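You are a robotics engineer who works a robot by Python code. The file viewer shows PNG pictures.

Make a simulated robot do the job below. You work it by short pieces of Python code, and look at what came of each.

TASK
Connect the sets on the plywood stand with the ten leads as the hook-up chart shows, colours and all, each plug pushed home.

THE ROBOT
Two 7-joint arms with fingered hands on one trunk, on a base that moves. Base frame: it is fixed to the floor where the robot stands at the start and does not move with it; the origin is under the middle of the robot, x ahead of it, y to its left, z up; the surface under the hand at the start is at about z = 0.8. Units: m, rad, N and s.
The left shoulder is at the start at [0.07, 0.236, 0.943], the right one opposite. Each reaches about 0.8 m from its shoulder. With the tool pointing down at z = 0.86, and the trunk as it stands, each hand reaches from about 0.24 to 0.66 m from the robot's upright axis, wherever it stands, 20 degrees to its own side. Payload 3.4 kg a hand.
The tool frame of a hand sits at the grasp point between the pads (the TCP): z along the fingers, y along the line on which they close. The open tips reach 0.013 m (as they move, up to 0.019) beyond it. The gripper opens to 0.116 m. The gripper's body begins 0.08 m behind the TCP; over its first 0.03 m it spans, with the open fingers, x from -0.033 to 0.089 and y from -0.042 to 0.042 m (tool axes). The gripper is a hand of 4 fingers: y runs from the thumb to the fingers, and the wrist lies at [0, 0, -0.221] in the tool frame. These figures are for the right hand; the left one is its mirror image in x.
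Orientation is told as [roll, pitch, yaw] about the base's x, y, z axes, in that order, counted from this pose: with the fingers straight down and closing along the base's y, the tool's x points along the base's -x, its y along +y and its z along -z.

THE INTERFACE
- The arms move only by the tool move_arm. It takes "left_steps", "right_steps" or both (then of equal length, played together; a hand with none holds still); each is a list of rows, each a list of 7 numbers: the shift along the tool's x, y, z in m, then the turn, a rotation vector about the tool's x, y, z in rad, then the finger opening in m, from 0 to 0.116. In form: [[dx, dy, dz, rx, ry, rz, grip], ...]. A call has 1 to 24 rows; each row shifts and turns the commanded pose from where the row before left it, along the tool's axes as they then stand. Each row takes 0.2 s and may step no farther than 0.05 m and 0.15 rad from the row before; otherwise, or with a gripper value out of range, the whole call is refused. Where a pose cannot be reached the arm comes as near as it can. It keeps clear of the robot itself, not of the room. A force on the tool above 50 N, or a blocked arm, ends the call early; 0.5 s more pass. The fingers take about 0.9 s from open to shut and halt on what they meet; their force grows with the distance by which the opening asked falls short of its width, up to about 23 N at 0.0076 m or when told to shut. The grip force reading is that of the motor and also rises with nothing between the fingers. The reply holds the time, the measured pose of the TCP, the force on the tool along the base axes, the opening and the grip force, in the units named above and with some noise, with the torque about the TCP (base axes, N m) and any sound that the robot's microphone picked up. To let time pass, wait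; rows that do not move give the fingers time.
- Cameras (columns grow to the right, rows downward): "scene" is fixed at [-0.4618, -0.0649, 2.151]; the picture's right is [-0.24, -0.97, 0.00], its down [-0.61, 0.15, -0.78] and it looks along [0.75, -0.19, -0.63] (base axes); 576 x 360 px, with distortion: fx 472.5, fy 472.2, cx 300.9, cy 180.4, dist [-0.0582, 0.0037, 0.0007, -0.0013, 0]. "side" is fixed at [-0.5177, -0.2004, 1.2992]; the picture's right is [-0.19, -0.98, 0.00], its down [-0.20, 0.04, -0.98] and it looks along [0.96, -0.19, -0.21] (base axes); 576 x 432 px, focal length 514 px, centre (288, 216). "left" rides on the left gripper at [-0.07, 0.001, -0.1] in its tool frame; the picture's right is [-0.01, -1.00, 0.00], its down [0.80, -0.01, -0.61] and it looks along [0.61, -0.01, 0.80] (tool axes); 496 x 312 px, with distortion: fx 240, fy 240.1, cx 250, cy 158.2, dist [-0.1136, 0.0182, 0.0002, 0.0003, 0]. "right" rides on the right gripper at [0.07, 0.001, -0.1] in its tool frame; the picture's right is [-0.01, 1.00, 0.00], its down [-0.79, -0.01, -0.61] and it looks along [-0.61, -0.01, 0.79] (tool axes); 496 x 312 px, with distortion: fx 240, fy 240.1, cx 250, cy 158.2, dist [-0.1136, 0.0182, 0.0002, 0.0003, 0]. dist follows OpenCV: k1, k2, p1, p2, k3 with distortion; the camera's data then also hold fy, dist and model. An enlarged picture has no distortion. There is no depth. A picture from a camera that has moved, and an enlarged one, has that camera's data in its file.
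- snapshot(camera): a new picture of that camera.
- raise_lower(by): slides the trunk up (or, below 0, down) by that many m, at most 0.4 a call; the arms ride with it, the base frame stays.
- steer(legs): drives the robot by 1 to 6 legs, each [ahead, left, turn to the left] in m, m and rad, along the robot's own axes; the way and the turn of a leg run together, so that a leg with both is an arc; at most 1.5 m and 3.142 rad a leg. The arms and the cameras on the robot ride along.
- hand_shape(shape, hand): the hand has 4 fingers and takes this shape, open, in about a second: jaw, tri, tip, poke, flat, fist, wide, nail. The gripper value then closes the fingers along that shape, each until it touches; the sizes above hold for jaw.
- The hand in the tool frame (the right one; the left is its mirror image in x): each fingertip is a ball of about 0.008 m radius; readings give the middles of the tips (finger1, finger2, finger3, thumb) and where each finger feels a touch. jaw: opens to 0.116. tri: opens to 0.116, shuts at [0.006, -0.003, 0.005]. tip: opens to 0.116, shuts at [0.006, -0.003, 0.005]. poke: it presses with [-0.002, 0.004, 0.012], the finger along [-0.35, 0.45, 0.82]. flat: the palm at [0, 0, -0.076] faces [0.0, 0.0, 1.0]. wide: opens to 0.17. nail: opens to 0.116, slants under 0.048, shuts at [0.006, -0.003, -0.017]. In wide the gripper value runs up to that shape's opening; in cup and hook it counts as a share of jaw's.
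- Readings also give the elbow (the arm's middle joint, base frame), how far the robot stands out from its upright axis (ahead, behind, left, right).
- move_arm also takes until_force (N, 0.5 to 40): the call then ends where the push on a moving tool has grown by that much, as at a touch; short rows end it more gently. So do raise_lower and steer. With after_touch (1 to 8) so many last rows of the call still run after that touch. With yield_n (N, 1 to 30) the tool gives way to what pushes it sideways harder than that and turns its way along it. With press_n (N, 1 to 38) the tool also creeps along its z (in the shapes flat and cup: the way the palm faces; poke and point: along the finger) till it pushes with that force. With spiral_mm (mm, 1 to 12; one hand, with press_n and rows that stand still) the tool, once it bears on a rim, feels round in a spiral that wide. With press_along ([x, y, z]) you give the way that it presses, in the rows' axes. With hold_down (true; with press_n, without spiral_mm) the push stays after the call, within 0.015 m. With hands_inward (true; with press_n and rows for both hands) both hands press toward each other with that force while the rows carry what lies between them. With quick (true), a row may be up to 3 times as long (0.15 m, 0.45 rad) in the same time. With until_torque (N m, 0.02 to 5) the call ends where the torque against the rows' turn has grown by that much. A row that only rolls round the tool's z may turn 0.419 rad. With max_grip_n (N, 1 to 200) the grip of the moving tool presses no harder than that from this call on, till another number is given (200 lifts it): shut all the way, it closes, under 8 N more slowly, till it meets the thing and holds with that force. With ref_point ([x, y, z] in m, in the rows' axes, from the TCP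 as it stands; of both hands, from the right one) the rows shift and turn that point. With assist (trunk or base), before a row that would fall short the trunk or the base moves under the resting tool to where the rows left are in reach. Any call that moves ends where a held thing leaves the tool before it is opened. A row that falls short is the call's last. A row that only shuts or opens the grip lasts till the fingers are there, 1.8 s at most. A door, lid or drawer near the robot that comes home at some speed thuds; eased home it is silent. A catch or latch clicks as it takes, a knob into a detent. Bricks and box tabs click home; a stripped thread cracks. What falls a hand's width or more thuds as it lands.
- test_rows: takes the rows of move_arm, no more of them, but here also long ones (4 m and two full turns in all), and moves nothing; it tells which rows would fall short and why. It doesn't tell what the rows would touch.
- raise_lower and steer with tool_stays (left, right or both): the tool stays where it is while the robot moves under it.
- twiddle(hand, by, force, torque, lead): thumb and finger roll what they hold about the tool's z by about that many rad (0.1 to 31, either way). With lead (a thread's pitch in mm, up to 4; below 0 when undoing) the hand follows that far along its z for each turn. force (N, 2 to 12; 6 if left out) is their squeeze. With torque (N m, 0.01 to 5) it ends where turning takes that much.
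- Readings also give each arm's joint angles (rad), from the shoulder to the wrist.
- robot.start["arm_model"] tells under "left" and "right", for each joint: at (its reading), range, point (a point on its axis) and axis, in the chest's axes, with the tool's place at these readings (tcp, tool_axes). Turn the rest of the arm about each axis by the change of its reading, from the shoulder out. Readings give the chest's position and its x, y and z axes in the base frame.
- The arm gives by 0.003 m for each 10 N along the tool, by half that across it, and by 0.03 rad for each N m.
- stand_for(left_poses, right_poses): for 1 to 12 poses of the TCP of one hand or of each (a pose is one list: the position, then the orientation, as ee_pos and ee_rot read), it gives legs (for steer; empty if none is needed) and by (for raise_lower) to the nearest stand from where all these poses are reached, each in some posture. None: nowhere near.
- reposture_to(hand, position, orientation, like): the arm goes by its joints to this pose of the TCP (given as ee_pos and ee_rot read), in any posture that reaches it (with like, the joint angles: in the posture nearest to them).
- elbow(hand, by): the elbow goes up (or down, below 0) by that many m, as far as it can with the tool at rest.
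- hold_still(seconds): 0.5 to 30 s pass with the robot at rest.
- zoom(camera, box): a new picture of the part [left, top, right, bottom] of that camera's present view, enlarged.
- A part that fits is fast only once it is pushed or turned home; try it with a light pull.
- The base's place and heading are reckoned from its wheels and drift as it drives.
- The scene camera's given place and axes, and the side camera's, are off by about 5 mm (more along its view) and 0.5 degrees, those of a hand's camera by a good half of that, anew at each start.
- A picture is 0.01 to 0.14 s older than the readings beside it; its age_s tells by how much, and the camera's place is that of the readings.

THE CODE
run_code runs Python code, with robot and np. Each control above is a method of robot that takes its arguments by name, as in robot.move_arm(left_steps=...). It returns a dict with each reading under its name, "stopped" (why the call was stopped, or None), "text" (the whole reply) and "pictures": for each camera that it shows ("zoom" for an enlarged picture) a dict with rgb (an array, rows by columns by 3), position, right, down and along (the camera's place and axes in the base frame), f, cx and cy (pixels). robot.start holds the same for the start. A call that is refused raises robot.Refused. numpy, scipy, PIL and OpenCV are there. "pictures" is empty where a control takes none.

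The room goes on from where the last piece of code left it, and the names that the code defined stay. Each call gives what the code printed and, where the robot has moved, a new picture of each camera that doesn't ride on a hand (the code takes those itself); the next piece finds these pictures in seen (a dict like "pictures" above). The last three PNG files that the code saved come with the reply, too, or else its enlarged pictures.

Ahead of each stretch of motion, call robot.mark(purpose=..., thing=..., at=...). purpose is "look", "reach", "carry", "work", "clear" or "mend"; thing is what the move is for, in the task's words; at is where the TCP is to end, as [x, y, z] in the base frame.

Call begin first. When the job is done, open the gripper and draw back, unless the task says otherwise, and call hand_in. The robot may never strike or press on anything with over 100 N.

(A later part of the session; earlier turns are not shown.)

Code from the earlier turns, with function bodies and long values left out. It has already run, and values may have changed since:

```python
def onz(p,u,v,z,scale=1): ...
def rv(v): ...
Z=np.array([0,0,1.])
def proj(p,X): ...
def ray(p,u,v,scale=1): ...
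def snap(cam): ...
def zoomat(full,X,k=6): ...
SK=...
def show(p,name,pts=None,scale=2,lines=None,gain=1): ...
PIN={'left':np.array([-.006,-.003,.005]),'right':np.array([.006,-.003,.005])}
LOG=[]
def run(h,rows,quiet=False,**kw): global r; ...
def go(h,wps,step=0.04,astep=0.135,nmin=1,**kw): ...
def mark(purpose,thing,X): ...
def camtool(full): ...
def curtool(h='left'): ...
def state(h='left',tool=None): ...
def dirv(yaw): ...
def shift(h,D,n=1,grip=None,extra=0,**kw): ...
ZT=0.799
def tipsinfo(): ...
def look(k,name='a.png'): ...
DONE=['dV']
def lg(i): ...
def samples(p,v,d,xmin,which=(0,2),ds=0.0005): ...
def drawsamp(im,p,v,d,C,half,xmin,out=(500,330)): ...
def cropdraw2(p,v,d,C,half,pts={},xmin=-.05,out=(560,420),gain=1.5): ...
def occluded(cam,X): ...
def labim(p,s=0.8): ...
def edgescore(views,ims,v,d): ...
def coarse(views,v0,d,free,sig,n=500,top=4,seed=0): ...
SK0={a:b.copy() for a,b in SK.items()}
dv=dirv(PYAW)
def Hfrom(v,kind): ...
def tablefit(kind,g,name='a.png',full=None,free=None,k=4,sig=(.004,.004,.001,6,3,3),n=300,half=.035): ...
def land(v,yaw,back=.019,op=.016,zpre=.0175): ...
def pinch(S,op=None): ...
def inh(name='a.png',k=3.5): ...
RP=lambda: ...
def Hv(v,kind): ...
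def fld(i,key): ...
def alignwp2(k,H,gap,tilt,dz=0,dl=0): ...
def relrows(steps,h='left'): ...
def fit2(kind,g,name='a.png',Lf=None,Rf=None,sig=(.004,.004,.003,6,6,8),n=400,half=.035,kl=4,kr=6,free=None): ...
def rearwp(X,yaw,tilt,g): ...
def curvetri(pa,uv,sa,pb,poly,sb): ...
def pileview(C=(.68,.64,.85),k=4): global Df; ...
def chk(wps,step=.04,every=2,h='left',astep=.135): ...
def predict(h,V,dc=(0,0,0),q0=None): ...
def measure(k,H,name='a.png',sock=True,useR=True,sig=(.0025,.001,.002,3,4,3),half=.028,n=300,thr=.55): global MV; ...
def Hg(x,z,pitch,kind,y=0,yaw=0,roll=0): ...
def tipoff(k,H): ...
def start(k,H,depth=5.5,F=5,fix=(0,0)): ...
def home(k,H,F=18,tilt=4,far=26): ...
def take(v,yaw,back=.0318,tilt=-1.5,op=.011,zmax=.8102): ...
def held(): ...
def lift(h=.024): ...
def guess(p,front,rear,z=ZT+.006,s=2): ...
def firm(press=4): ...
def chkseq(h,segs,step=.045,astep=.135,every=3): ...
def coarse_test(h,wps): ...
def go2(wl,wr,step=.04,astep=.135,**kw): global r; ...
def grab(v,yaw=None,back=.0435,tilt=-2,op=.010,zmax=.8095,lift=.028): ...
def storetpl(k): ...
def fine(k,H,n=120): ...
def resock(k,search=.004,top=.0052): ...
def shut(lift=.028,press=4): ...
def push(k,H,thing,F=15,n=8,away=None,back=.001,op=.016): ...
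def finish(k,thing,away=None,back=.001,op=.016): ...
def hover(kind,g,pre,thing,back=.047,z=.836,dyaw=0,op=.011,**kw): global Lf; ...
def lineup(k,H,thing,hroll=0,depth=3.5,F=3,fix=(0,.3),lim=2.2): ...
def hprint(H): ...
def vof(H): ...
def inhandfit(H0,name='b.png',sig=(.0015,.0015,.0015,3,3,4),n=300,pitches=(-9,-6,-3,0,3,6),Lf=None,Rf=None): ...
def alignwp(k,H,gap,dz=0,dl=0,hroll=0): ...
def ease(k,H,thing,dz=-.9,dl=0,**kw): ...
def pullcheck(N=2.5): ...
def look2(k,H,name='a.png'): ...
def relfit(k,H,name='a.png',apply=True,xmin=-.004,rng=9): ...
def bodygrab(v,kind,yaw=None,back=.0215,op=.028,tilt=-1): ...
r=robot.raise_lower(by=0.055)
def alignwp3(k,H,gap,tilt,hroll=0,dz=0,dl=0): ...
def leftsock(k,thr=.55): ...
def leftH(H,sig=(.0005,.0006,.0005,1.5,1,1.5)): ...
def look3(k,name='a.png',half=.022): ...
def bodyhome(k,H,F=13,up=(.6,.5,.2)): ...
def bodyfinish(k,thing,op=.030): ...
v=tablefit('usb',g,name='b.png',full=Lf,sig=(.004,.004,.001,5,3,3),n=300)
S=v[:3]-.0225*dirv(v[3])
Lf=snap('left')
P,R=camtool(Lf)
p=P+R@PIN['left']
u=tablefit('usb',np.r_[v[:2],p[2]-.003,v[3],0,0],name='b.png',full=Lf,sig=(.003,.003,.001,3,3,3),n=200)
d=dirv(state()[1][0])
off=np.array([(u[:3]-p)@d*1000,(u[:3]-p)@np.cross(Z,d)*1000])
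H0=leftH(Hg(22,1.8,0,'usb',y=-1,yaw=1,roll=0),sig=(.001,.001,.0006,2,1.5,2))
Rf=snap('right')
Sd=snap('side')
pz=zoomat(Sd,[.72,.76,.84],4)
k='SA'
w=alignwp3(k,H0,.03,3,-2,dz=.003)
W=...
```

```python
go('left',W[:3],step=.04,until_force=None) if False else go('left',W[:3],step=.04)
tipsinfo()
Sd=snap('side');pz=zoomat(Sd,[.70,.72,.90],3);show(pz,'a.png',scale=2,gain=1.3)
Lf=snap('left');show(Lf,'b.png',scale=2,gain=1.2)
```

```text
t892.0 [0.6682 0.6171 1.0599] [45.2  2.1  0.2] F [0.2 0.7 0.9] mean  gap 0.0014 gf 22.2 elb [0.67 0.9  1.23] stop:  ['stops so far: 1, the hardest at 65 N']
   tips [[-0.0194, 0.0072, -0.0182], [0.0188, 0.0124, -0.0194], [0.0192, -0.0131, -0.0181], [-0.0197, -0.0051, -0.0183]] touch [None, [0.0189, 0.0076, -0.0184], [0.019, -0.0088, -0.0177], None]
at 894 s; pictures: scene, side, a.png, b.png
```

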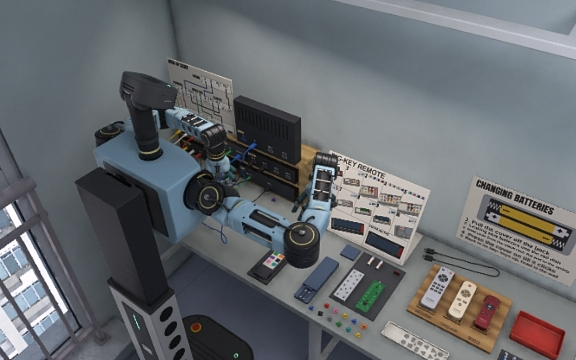

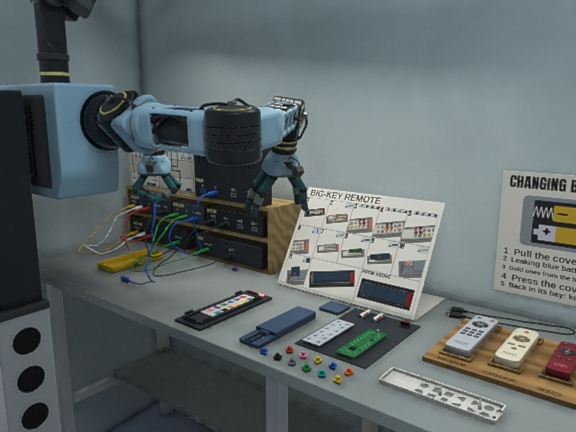

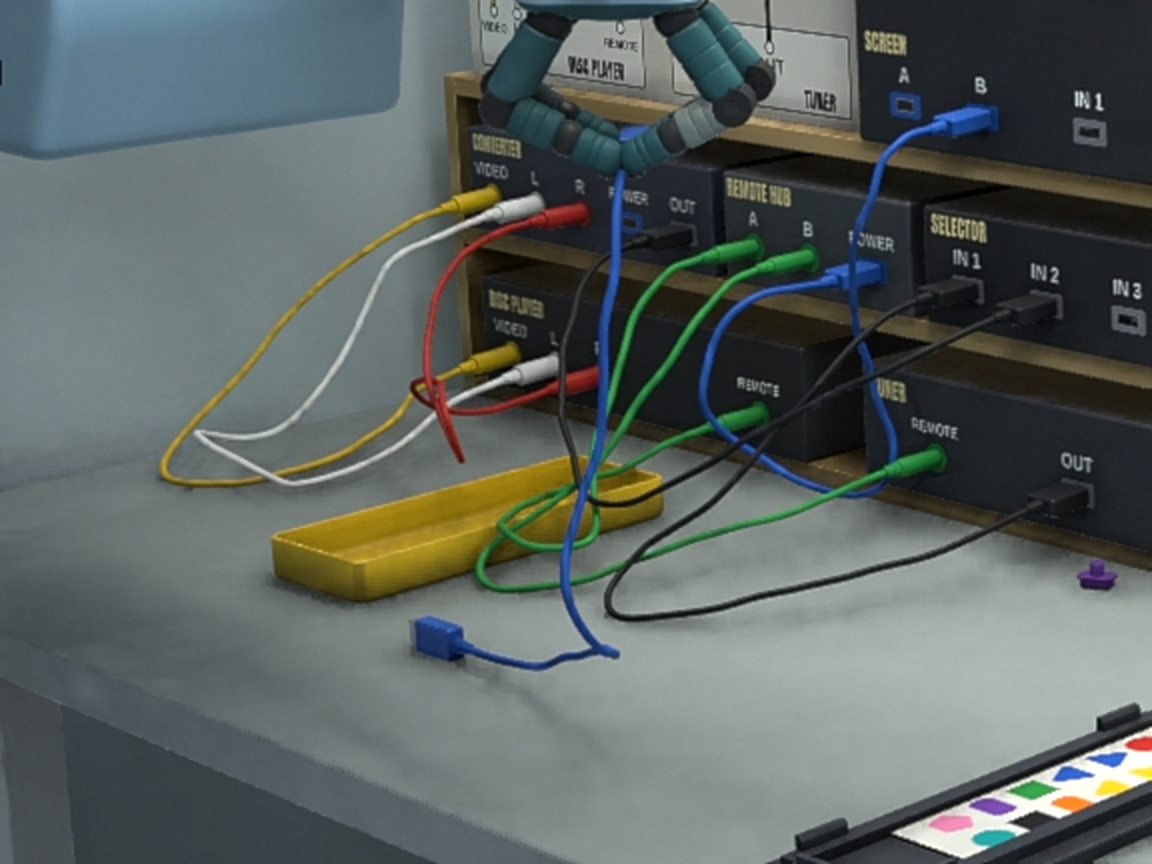

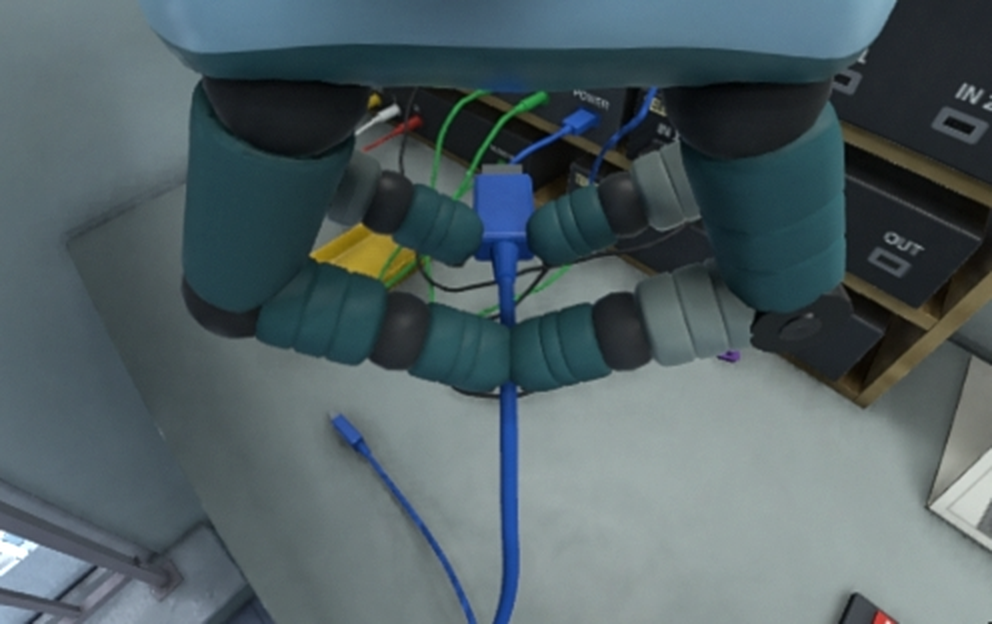

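```python
go('left',W[3:],step=.035);tipsinfo()
leftsock(k);H=leftH(H0);print(tipoff(k,H))
Lf,Rf=look3(k,'a.png',half=.034)
Sd=snap('side');pz=zoomat(Sd,[.74,.72,.90],3);show(pz,'b.png',scale=2,gain=1.3)
```

```text
t900.3 [0.8666 0.7375 1.0342] [ 0.4  3.  -2. ] F [-1.  -0.4 -1.2] mean  gap 0.0014 gf 22.1 elb [0.64 0.98 1.23] stop:  ['stops so far: 1, the hardest at 65 N']
   tips [[-0.019, 0.0053, -0.0182], [0.0188, 0.0124, -0.0194], [0.0192, -0.0131, -0.0181], [-0.0197, -0.0051, -0.0183]] touch [None, [0.019, 0.0092, -0.0178], [0.0191, -0.008, -0.0181], None]
socket moved [ 0.2 -0.8  0.3]
in hand [21.3 -0.7  1.6] [ 0.4 -0.3  0.4]
[(103, 0.1, -0.01)] 0.57
(array([33.3314,  1.6466, -2.5758]), np.float64(2.728023582823774))
at 907 s; pictures: scene, side, a.png, b.png
```

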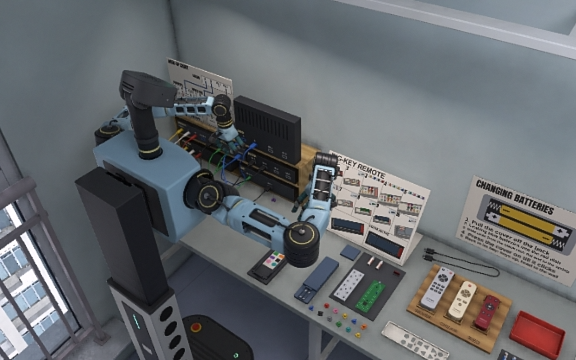

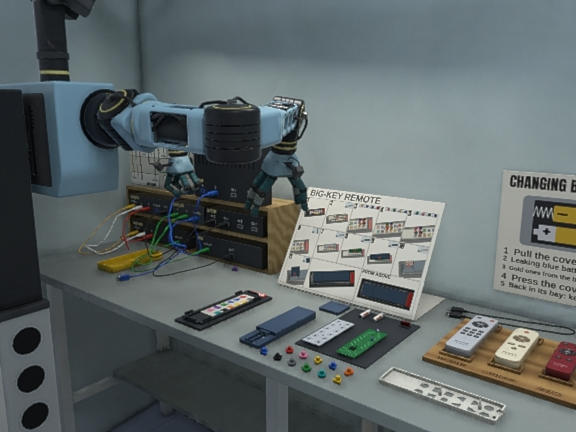

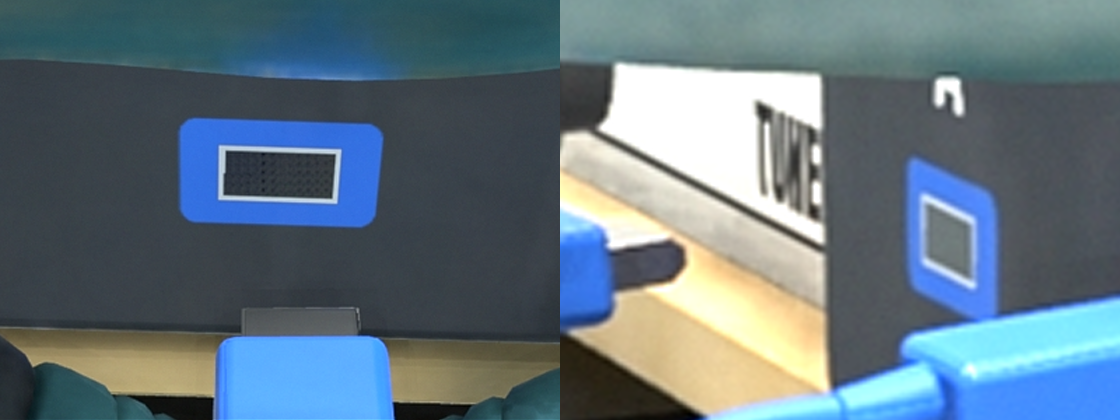

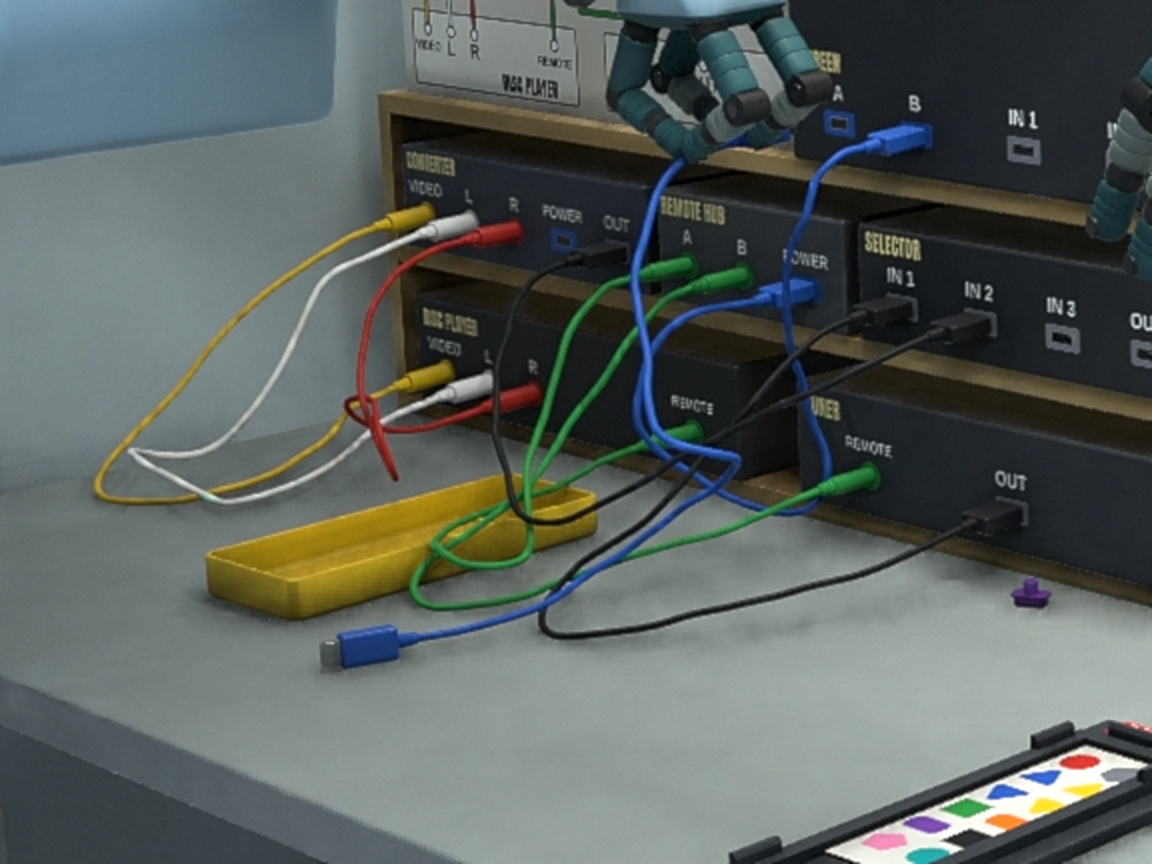

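```python
H['front']=(H['front']+H0['front'])/2
t,dr=relfit(k,H,apply=False,rng=8)
```

```text
right cam: socket off [-5.  -2.7] 0.42 plug off 4.8 5.0 0.8 -> along left ray -11.8 mm, across 2.2
at 911 s; pictures: a.png
```

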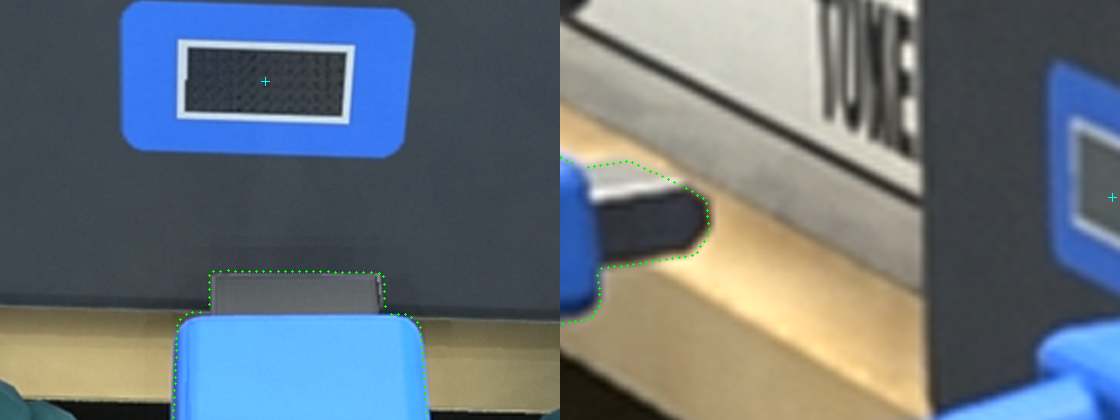

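```python
storetpl(k)
mark('work','blue lead into screen A',SK[k]-dv*.023)
go('left',[alignwp3(k,H,.005,3,-1.5)],step=.008,astep=.05);tipsinfo()
resock(k);print(tipoff(k,H))
Lf,Rf=look3(k)
```

```text
t916.7 [0.8939 0.738  1.0325] [ 0.9  2.9 -1.6] F [ 0.8 -0.2  1.2] mean  gap 0.0014 gf 22.1 elb [0.65 0.97 1.23] stop:  ['stops so far: 1, the hardest at 65 N']
   tips [[-0.019, 0.0053, -0.0182], [0.0188, 0.0124, -0.0194], [0.0192, -0.0131, -0.0181], [-0.0197, -0.0051, -0.0183]] touch [None, [0.0193, 0.01, -0.019], [0.0195, -0.0079, -0.0175], None]
socket re-found, moved [ 0.1 -0.9  0.2] 0.98
(array([ 5.4205,  0.3374, -0.0491]), np.float64(2.6721237008755363))
at 920 s; pictures: scene, side, a.png
```

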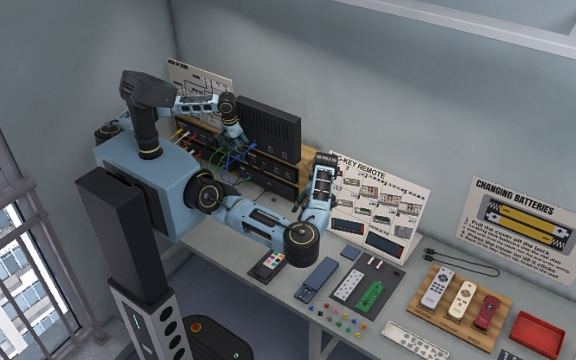

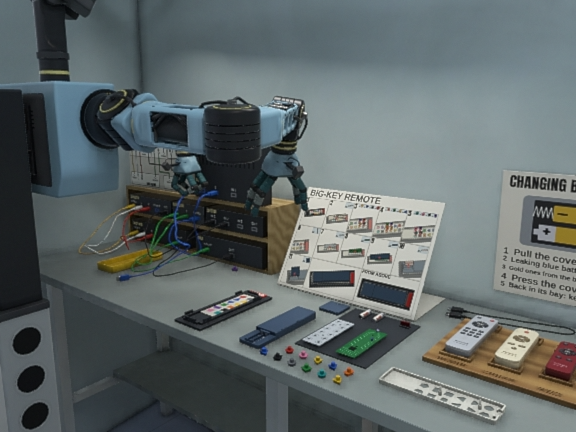

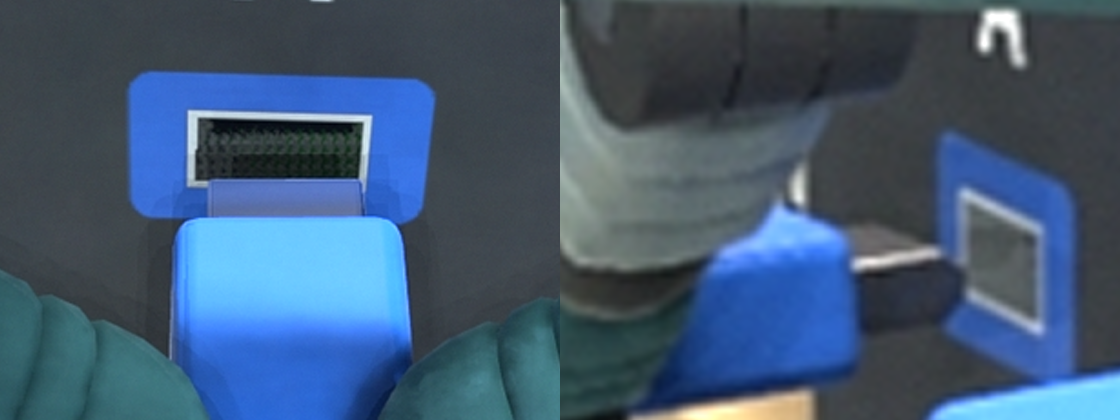

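```python
p0=state()[0]
run('left',relrows([(2.2,.45,0,0),(2.2,0,0,0),(1.7,0,0,.2),(1.5,0,0,.5),(1.4,0,0,.8)]),until_force=6);o,_=tipoff(k,H);print(o);tipsinfo();print(r['left_wrist_torque'])
Lf,Rf=look3(k,'b.png')
```

```text
t925.4 [0.9013 0.7392 1.0314] [ 0.9  4.  -1.4] F [-2.9  0.1 -0.2] mean  gap 0.0014 gf 22.0 elb [0.65 0.96 1.23] stop:  ['stops so far: 1, the hardest at 65 N']
[-1.999  -0.6907  0.3995]
   tips [[-0.019, 0.0053, -0.0182], [0.0188, 0.0124, -0.0194], [0.0192, -0.0131, -0.0181], [-0.0197, -0.0051, -0.0183]] touch [None, [0.0177, 0.0094, -0.0189], [0.0185, -0.0075, -0.0175], None]
[-0.03, -0.02, 0.01]
at 925 s; pictures: scene, side, b.png
```

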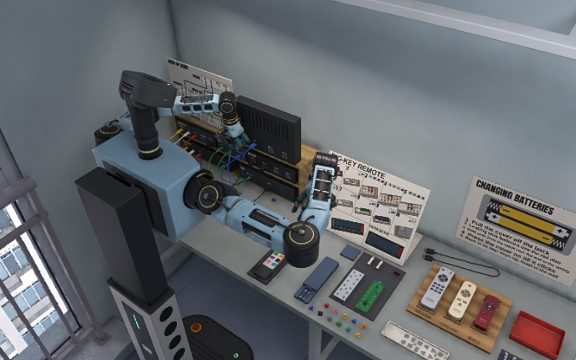

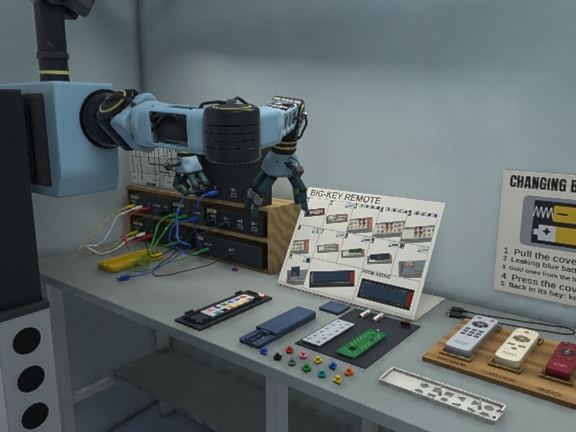

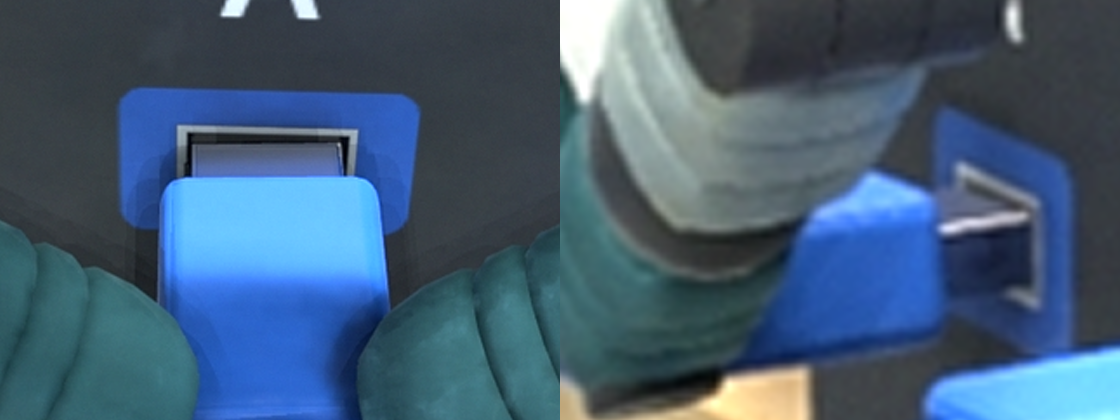

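```python
def bodyhome(k,H,F=13,up=(.5,.4,.2),n=8):
    i0=len(LOG);st=[(1.5,0,up[0],1.0),(1.5,0,up[1],1.0),(1.5,0,up[2],1.0),(1.5,0,0,.9),(1.5,0,0,.6),(1.5,0,0,.2),(1.5,0,0,0),(1.0,0,0,0)][:n]
    run('left',relrows(st),until_force=F);print(tipoff(k,H));tipsinfo()
    hd=[l for t_ in LOG[i0:] for l in t_.split('\n') if 'heard' in l];print(r['left_wrist_torque'],hd);look(k,'a.png');return any('snap' in l for l in hd)
def bodyfinish(k,thing,op=.025):
    pullcheck();look(k,'b.png');mark('clear',thing,state()[0]+[-.04,0,.04]);R_=curtool()[1]
    run('left',[[*map(float,R_.T@(dv*.001)),0,0,0,.012],[0,0,0,0,0,0,op-.004],[*map(float,R_.T@(Z*.0015)),0,0,0,op]]);DONE.append(k);tipsinfo()
ok=bodyhome(k,H)
if ok:
    bodyfinish(k,'other blue lead plug')
    Sd=snap('side');pz=zoomat(Sd,[.74,.72,.90],3);show(pz,'c.png',scale=2,gain=1.3)
```

```text
t927.4 [0.9099 0.7398 1.0344] [ 0.6  9.1 -1.6] F [-11.9   0.2  -0.7] mean  gap 0.0014 gf 21.7 elb [0.65 0.97 1.23] stop:  ['heard: snap', 'stops so far: 1, the hardest at 65 N']
(array([-10.5026,  -1.0117,  -5.174 ]), np.float64(8.802425739411474))
   tips [[-0.019, 0.0053, -0.0182], [0.0196, 0.0127, -0.0179], [0.0192, -0.0131, -0.0181], [-0.0197, -0.0051, -0.0183]] touch [None, [0.0188, 0.0092, -0.0189], [0.019, -0.0076, -0.0174], None]
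[-0.14, -0.12, 0.06] ['heard: snap']
pull 2.9 N, hand back 0.4 mm None []
t930.9 [0.9083 0.7387 1.0347] [ 0.6  9.1 -1.6] F [0.  0.  0.2] mean  gap 0.0248 gf 0.0 elb [0.65 0.97 1.23] stop:  ['stops so far: 1, the hardest at 65 N']
   tips [[-0.0193, 0.0215, -0.017], [0.0189, 0.0195, -0.017], [0.0193, -0.0205, -0.0172], [-0.0199, -0.0192, -0.0162]] touch None
at 931 s; pictures: scene, side, a.png, b.png, c.png
```

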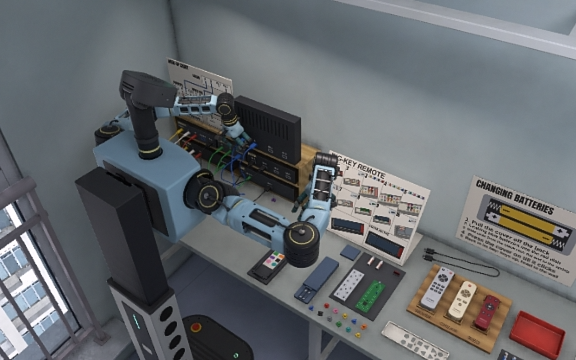

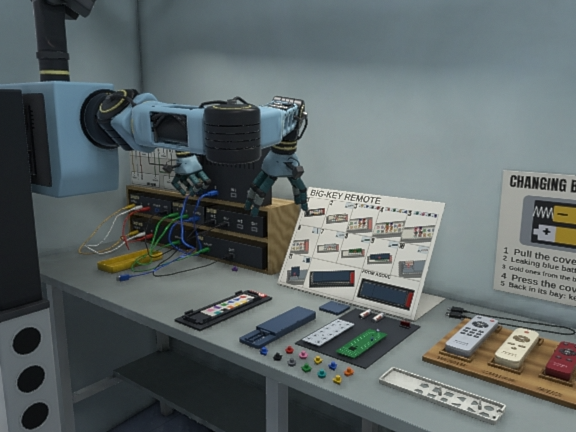

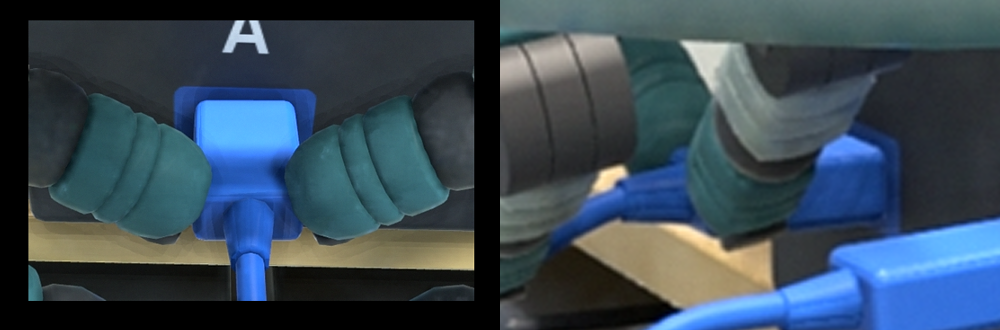

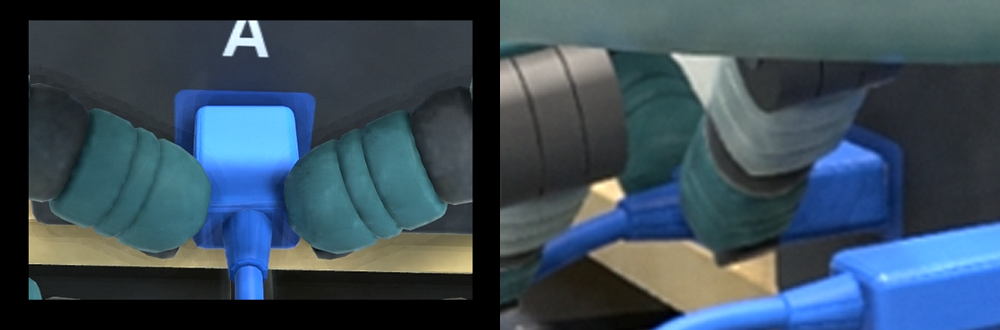

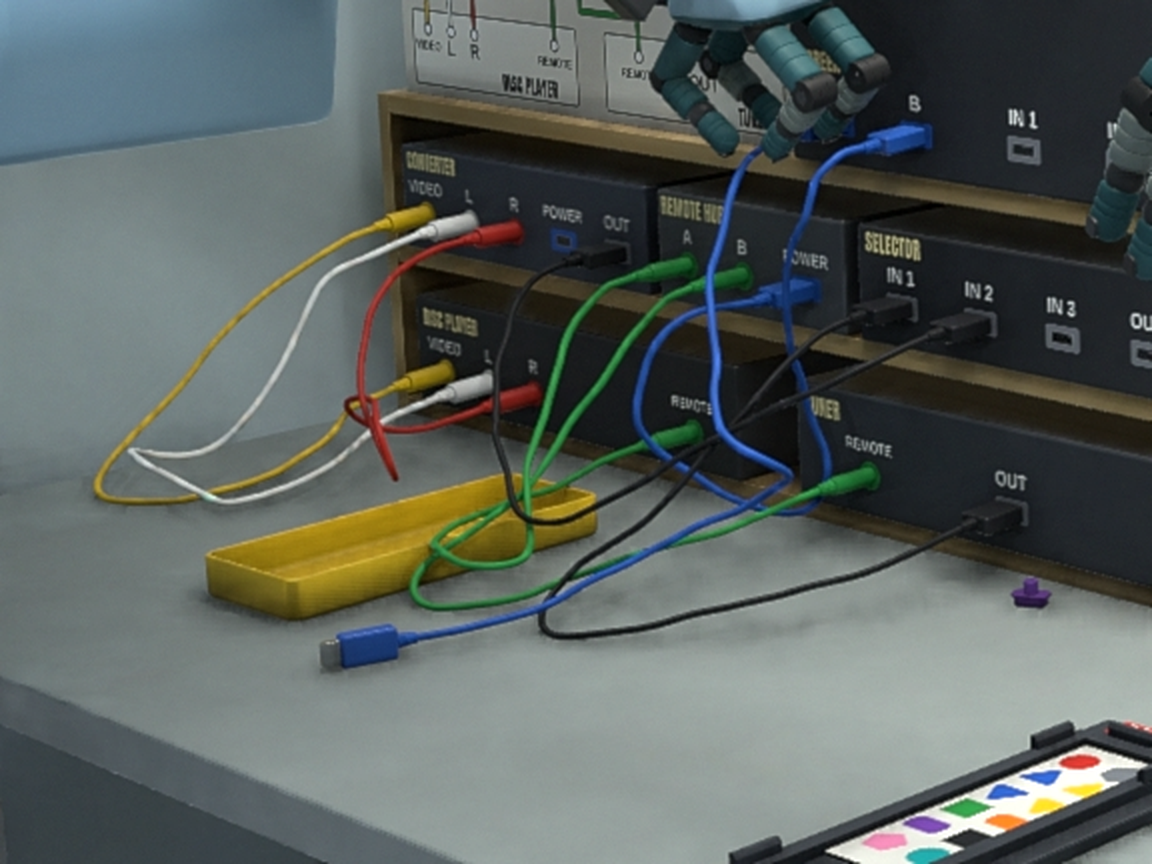

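```python
print(DONE)
from scipy.optimize import minimize
def elastica(A,tA,B,tB,L,Lg,floor=lambda P:np.full(len(P),ZT+.002),N=24,init=None):
    ds=L/N;A=np.array(A);B=np.array(B)
    s=np.linspace(0,1,N+1)[:,None]
    X=A*(1-s)+B*s+np.sin(np.pi*s)*np.array(init if init is not None else[-.10,0,-.10])
    def full(x): return np.vstack([A-tA*ds,A,x.reshape(-1,3),B,B+tB*ds])
    def res(x):
        P=full(x);E=np.diff(P,axis=0);ln=np.linalg.norm(E,axis=1);Tn=E/ln[:,None];w=np.ones(len(Tn)-1);w[[0,-1]]=np.sqrt(2)
        return np.r_[(np.diff(Tn,axis=0)*w[:,None]).ravel()*np.sqrt(Lg**3/ds),(ln[1:-1]-ds)*30,np.sqrt(2*ds*(P[2:-2,2]-.3)),np.maximum(0,floor(P[2:-2])-P[2:-2,2])*5]
    so=minimize(lambda x:(res(x*.01)**2).sum()*100,X[1:-1].ravel()*100,method='L-BFGS-B',options=dict(maxiter=4000,maxfun=400000));P=full(so.x*.01)
    Tn=np.diff(P,axis=0);Tn/=np.linalg.norm(Tn,axis=1)[:,None];u=Z.copy().astype(float)
    for a,b in zip(Tn[:-1],Tn[1:]):
        c=np.cross(a,b);n=np.linalg.norm(c)
        if n>1e-9: u=rv(c/n*np.arctan2(n,a@b))@u
    return P,np.degrees(np.arctan2(np.cross(Z,u)@Tn[-1],u@Z))
for Lg in(.05,.07):
    P,ro=elastica([.894,.739,1.032],-dv,[.845,.985,.935],dirv(5),.425,Lg);print(Lg,round(ro,1),np.round(P[::4],3).tolist())
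Rf=snap('right');Sd=snap('side');pz=zoomat(Sd,[.63,.73,.81],6);show(pz,'a.png',scale=2,gain=1.3)
show(Rf,'b.png',scale=2.4,gain=1.3)
```

```text
['dV', 'cV', 'dR', 'dL', 'cL', 'cR', 'tM', 'hB', 'dM', 'hA', 'tO', 's1', 's2', 'cO', 'SB', 'hP', 'SA']
0.05 2.0 [[0.912, 0.739, 1.032], [0.865, 0.75, 0.991], [0.855, 0.774, 0.925], [0.844, 0.815, 0.868], [0.828, 0.878, 0.843], [0.815, 0.94, 0.873], [0.829, 0.98, 0.928]]
0.07 -10.2 [[0.912, 0.739, 1.032], [0.854, 0.746, 1.001], [0.831, 0.769, 0.937], [0.814, 0.811, 0.882], [0.798, 0.875, 0.861], [0.795, 0.94, 0.887], [0.828, 0.981, 0.931]]
at 931 s; pictures: a.png, b.png
```

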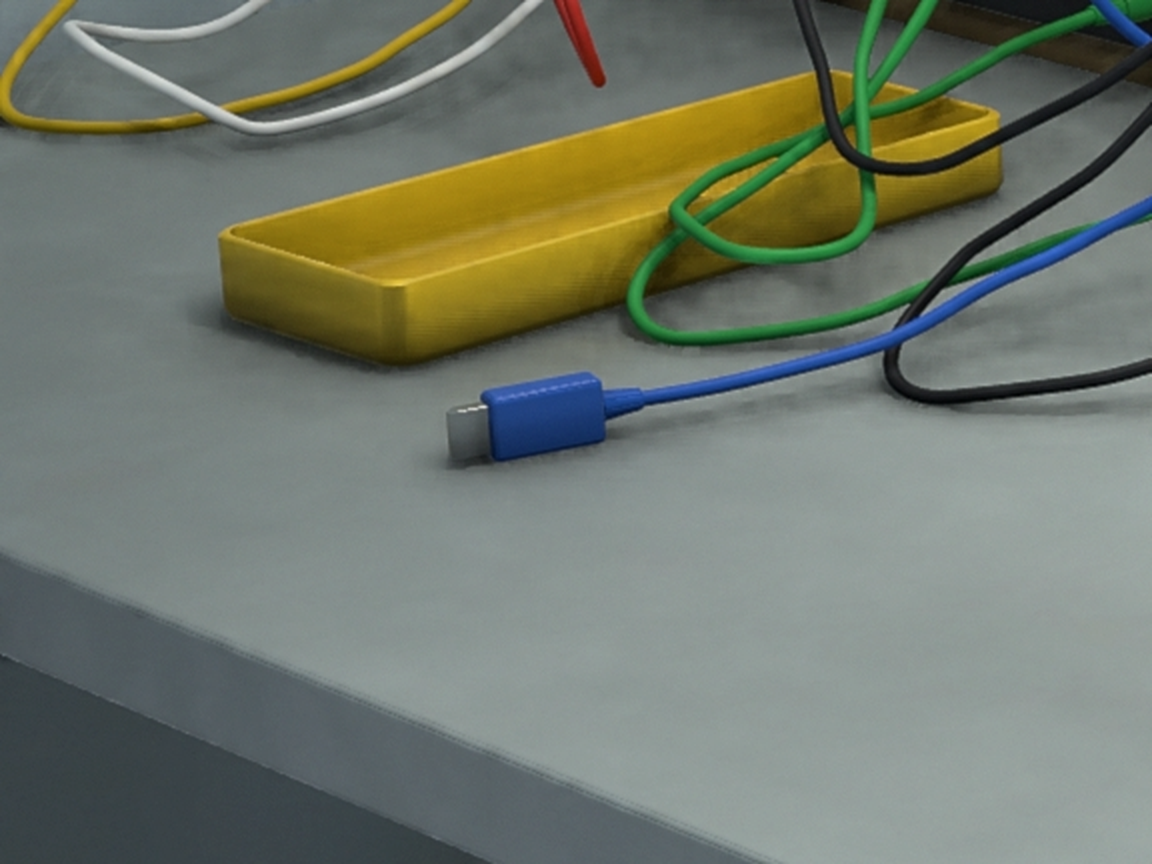

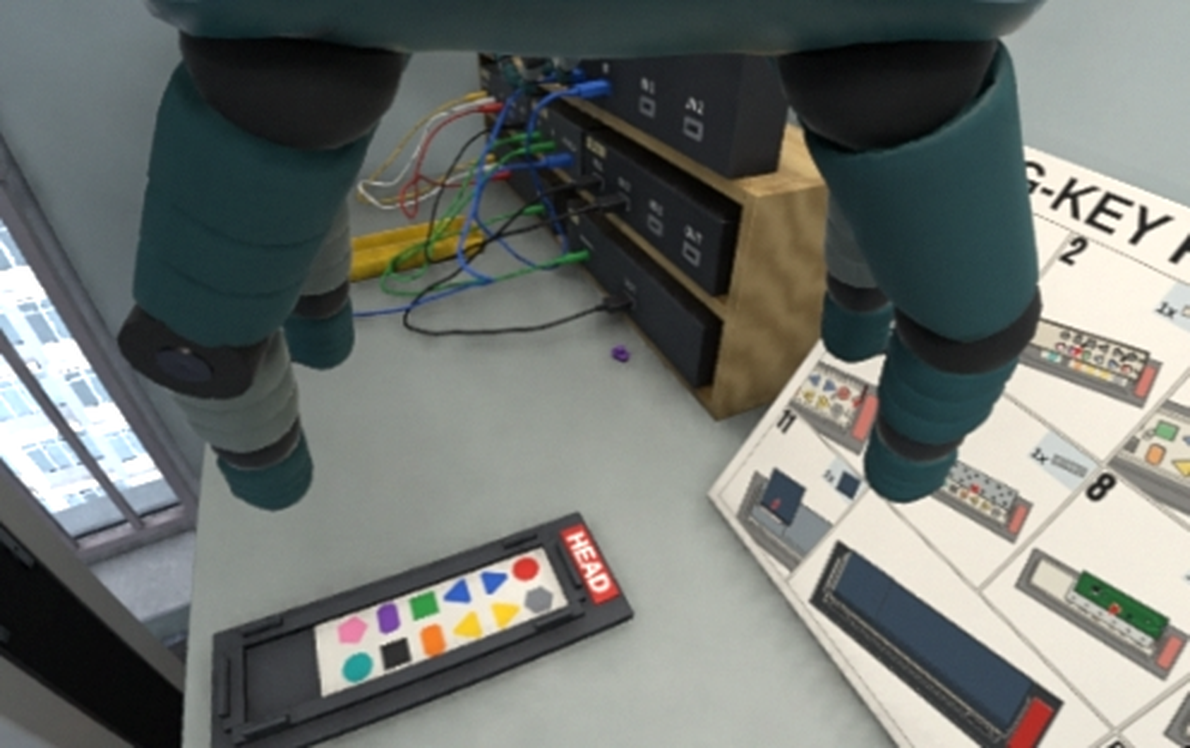

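```python
A=onz(pz,497,460,ZT,2);B=onz(pz,605,440,ZT,2);print(A,B,np.linalg.norm(A-B),np.degrees(np.arctan2(*(A-B)[[1,0]])))
show(zoomat(Rf,[.72,.70,.82],4),'b.png',scale=2,gain=1.3)
```

```text
[0.6237 0.7557 0.799 ] [0.649  0.7486 0.799 ] 0.02628317808131056 164.33161328499446
at 931 s; pictures: b.png
```

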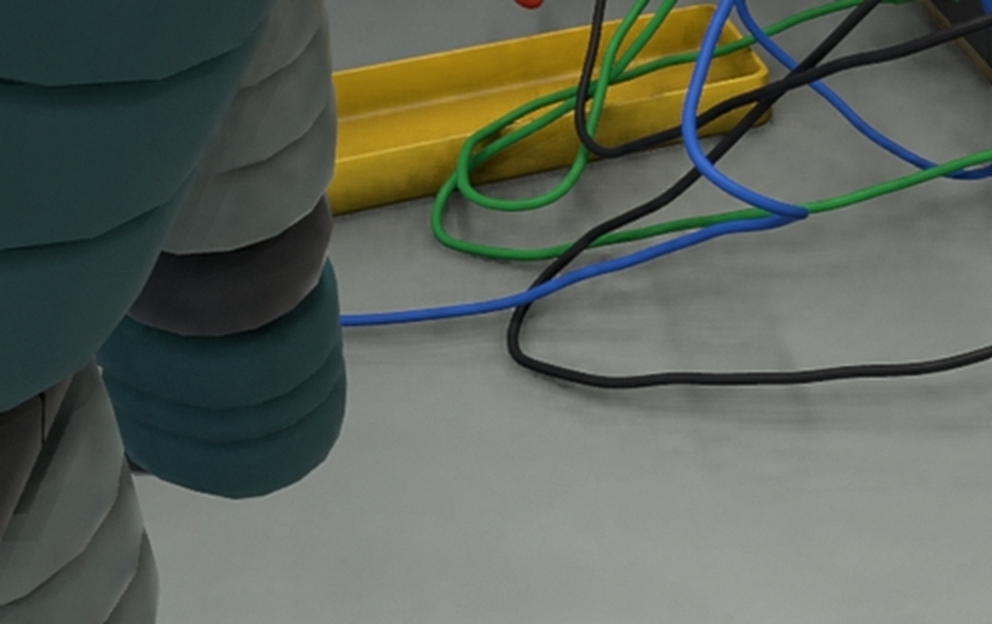

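```python
W=[[0.900,0.739,1.052,1,7,-1,.025],[0.855,0.748,1.065,6,3,0,.02],[0.77,0.775,1.05,45,-2,0,.016],[0.69,0.77,0.975,112,-5,0,.014],[0.667,0.749,0.885,155,-7,0,.014],[0.666,0.747,0.848,160,-7,0,.014]]
mark('reach','last blue plug',[0.666,0.747,.813])
coarse_test('left',W)
go('left',W,step=.04,max_grip_n=22)
Lf=snap('left');Sd=snap('side');ps_=zoomat(Sd,[.68,.74,.82],6);show(ps_,'b.png',scale=2,gain=1.3)
pl_=zoomat(Lf,[.668,.746,.808],1.8);show(pl_,'a.png',scale=2,gain=1.2)
```

```text
every row is in reach
left fingertips at the last pose, as now bent (base frame): [[1.037, -0.044, 0.854], [1.023, -0.009, 0.849], [0.985, -0.024, 0.849], [0.999, -0.059, 0.854]]
t936.1 [0.6649 0.752  0.8477] [160.1  -7.1  -0. ] F [-0.2  0.5  0.3] mean  gap 0.0139 gf 0.0 elb [0.56 1.03 1.14] stop:  ['stops so far: 1, the hardest at 65 N']
at 936 s; pictures: scene, side, b.png, a.png
```

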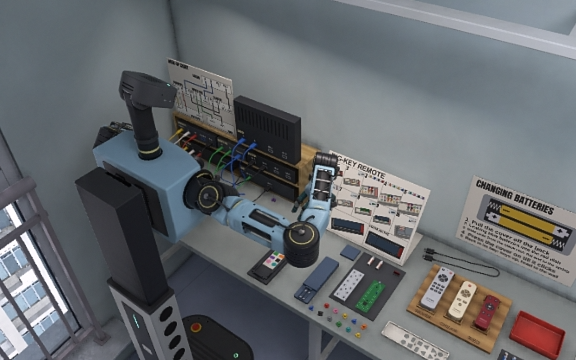

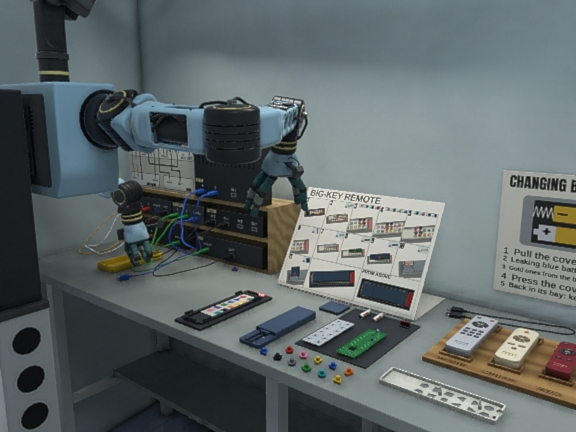

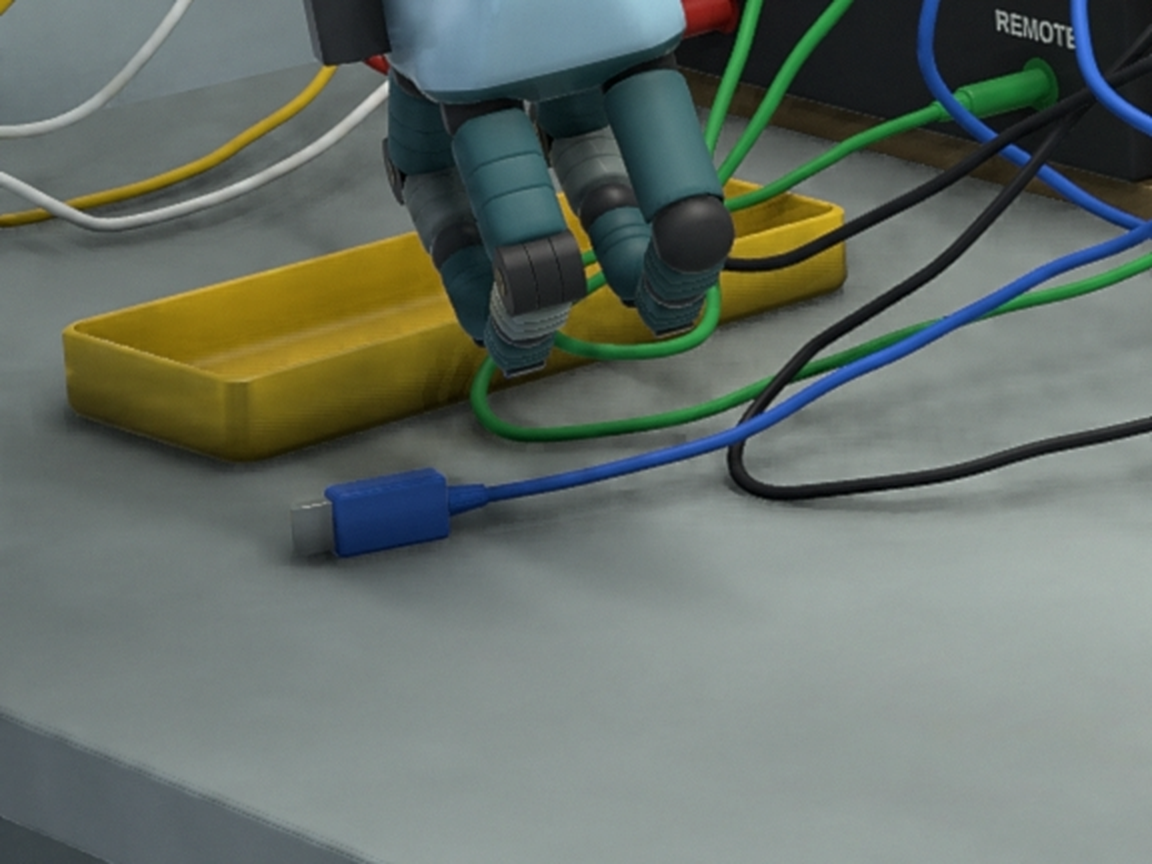

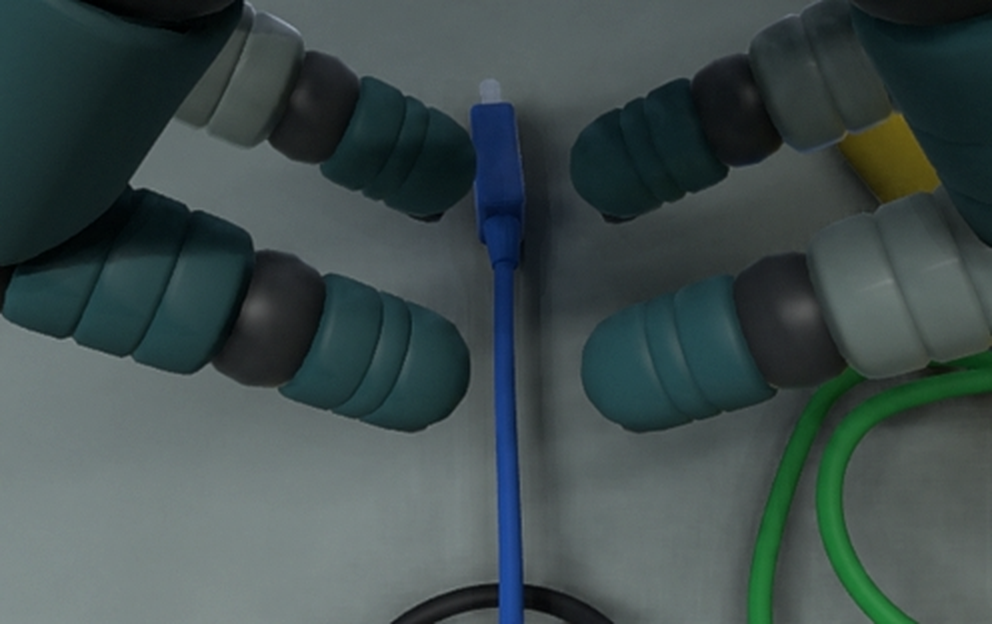

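```python
u=tablefit('usb',[0.625,0.760,ZT+.008,163,0,90],name='c.png',full=Lf,free=[0,1,3,5],sig=(.004,.004,.001,4,3,6),n=400)
se=u[:3]-.037*dirv(u[3]);print('sleeve end',se, proj(pl_,se)*2, proj(ps_,se)*2)
o1,d1=ray(pl_,505,265,2);o2,d2=ray(pl_,511,620,2);nrm=np.cross(d1,d2);nrm/=np.linalg.norm(nrm)
off=proj(ps_,se)*2-np.array([487,495])
for q in[(487,495),(520,490),(560,483),(620,468),(690,450),(745,432),(800,402)]:
    o,d=ray(ps_,*(np.array(q)+off),2);X=o+d*((o1-o)@nrm)/(d@nrm);print(q,np.round(X,4),'back %.1f h %.1f'%((u[:3]-X)@dirv(u[3])*1000,(X[2]-ZT)*1000))
p,a=state();print('pinch in side',proj(ps_,p)*2-off,proj(ps_,RP())*2-off)
```

```text
on table [  0.623    0.7605   0.807  165.4575   0.      91.2565] [(137, 0.09, -0.04)] 0.64
sleeve end [0.6588 0.7512 0.807 ] [506.4409 267.5465] [475.6914 493.2246]
(487, 495) [0.6587 0.751  0.807 ] back 37.0 h 8.0
(520, 490) [0.6663 0.7484 0.8069] back 45.0 h 7.9
(560, 483) [0.6756 0.7452 0.807 ] back 54.8 h 8.0
(620, 468) [0.6898 0.7404 0.8083] back 69.7 h 9.3
(690, 450) [0.7065 0.7348 0.81  ] back 87.3 h 11.0
(745, 432) [0.7197 0.7302 0.8123] back 101.3 h 13.3
(800, 402) [0.7333 0.7256 0.8178] back 115.5 h 18.8
pinch in side [496.5516 330.0534] [650.1414 293.3049]
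at 936 s; pictures: c.png
```

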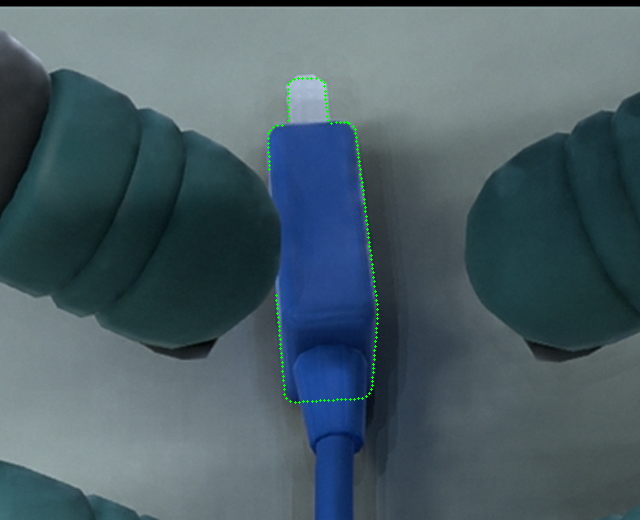

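```python
S=np.array([0.6658,0.7486,ZT+.0124])
go('left',[[S[0],S[1],ZT+.028,161.5,-4.5,0,.013],[*S,161.5,-4,0,.012]],step=.012,astep=.07);tipsinfo()
Lf=snap('left');Sd=snap('side');ps2=zoomat(Sd,[.68,.74,.82],6);p,a=state()
show(ps2,'b.png',scale=2,gain=1.5);print('pinch in side',proj(ps2,p)*2-off,proj(ps2,RP())*2-off)
pl_=zoomat(Lf,[.668,.746,.808],1.8);show(pl_,'a.png',scale=2,gain=1.3)
u2=tablefit('usb',u,name=None,full=Lf,free=[0,1,2,3],sig=(.002,.002,.002,2,3,6),n=200);print(u2[:3]-p,(u2[:3]-p)@dirv(a[0]))
```

```text
t937.8 [0.6648 0.7495 0.8123] [161.5  -4.1  -0. ] F [ 1.6 -0.   0. ] mean  gap 0.0121 gf 0.1 elb [0.56 1.01 1.13] stop:  ['stops so far: 1, the hardest at 65 N']
   tips [[-0.019, 0.0132, -0.0187], [0.0187, 0.0137, -0.0181], [0.0188, -0.0142, -0.0172], [-0.0189, -0.0146, -0.0171]] touch None
pinch in side [510.8667 469.9929] [663.6445 438.3313]
on table [  0.6228   0.7614   0.8079 165.0732   0.      91.2565] [(175, 0.09, 0.02)] 0.68
[-0.042   0.0119 -0.0044] 0.04363714067053946
at 938 s; pictures: scene, side, b.png, a.png
```

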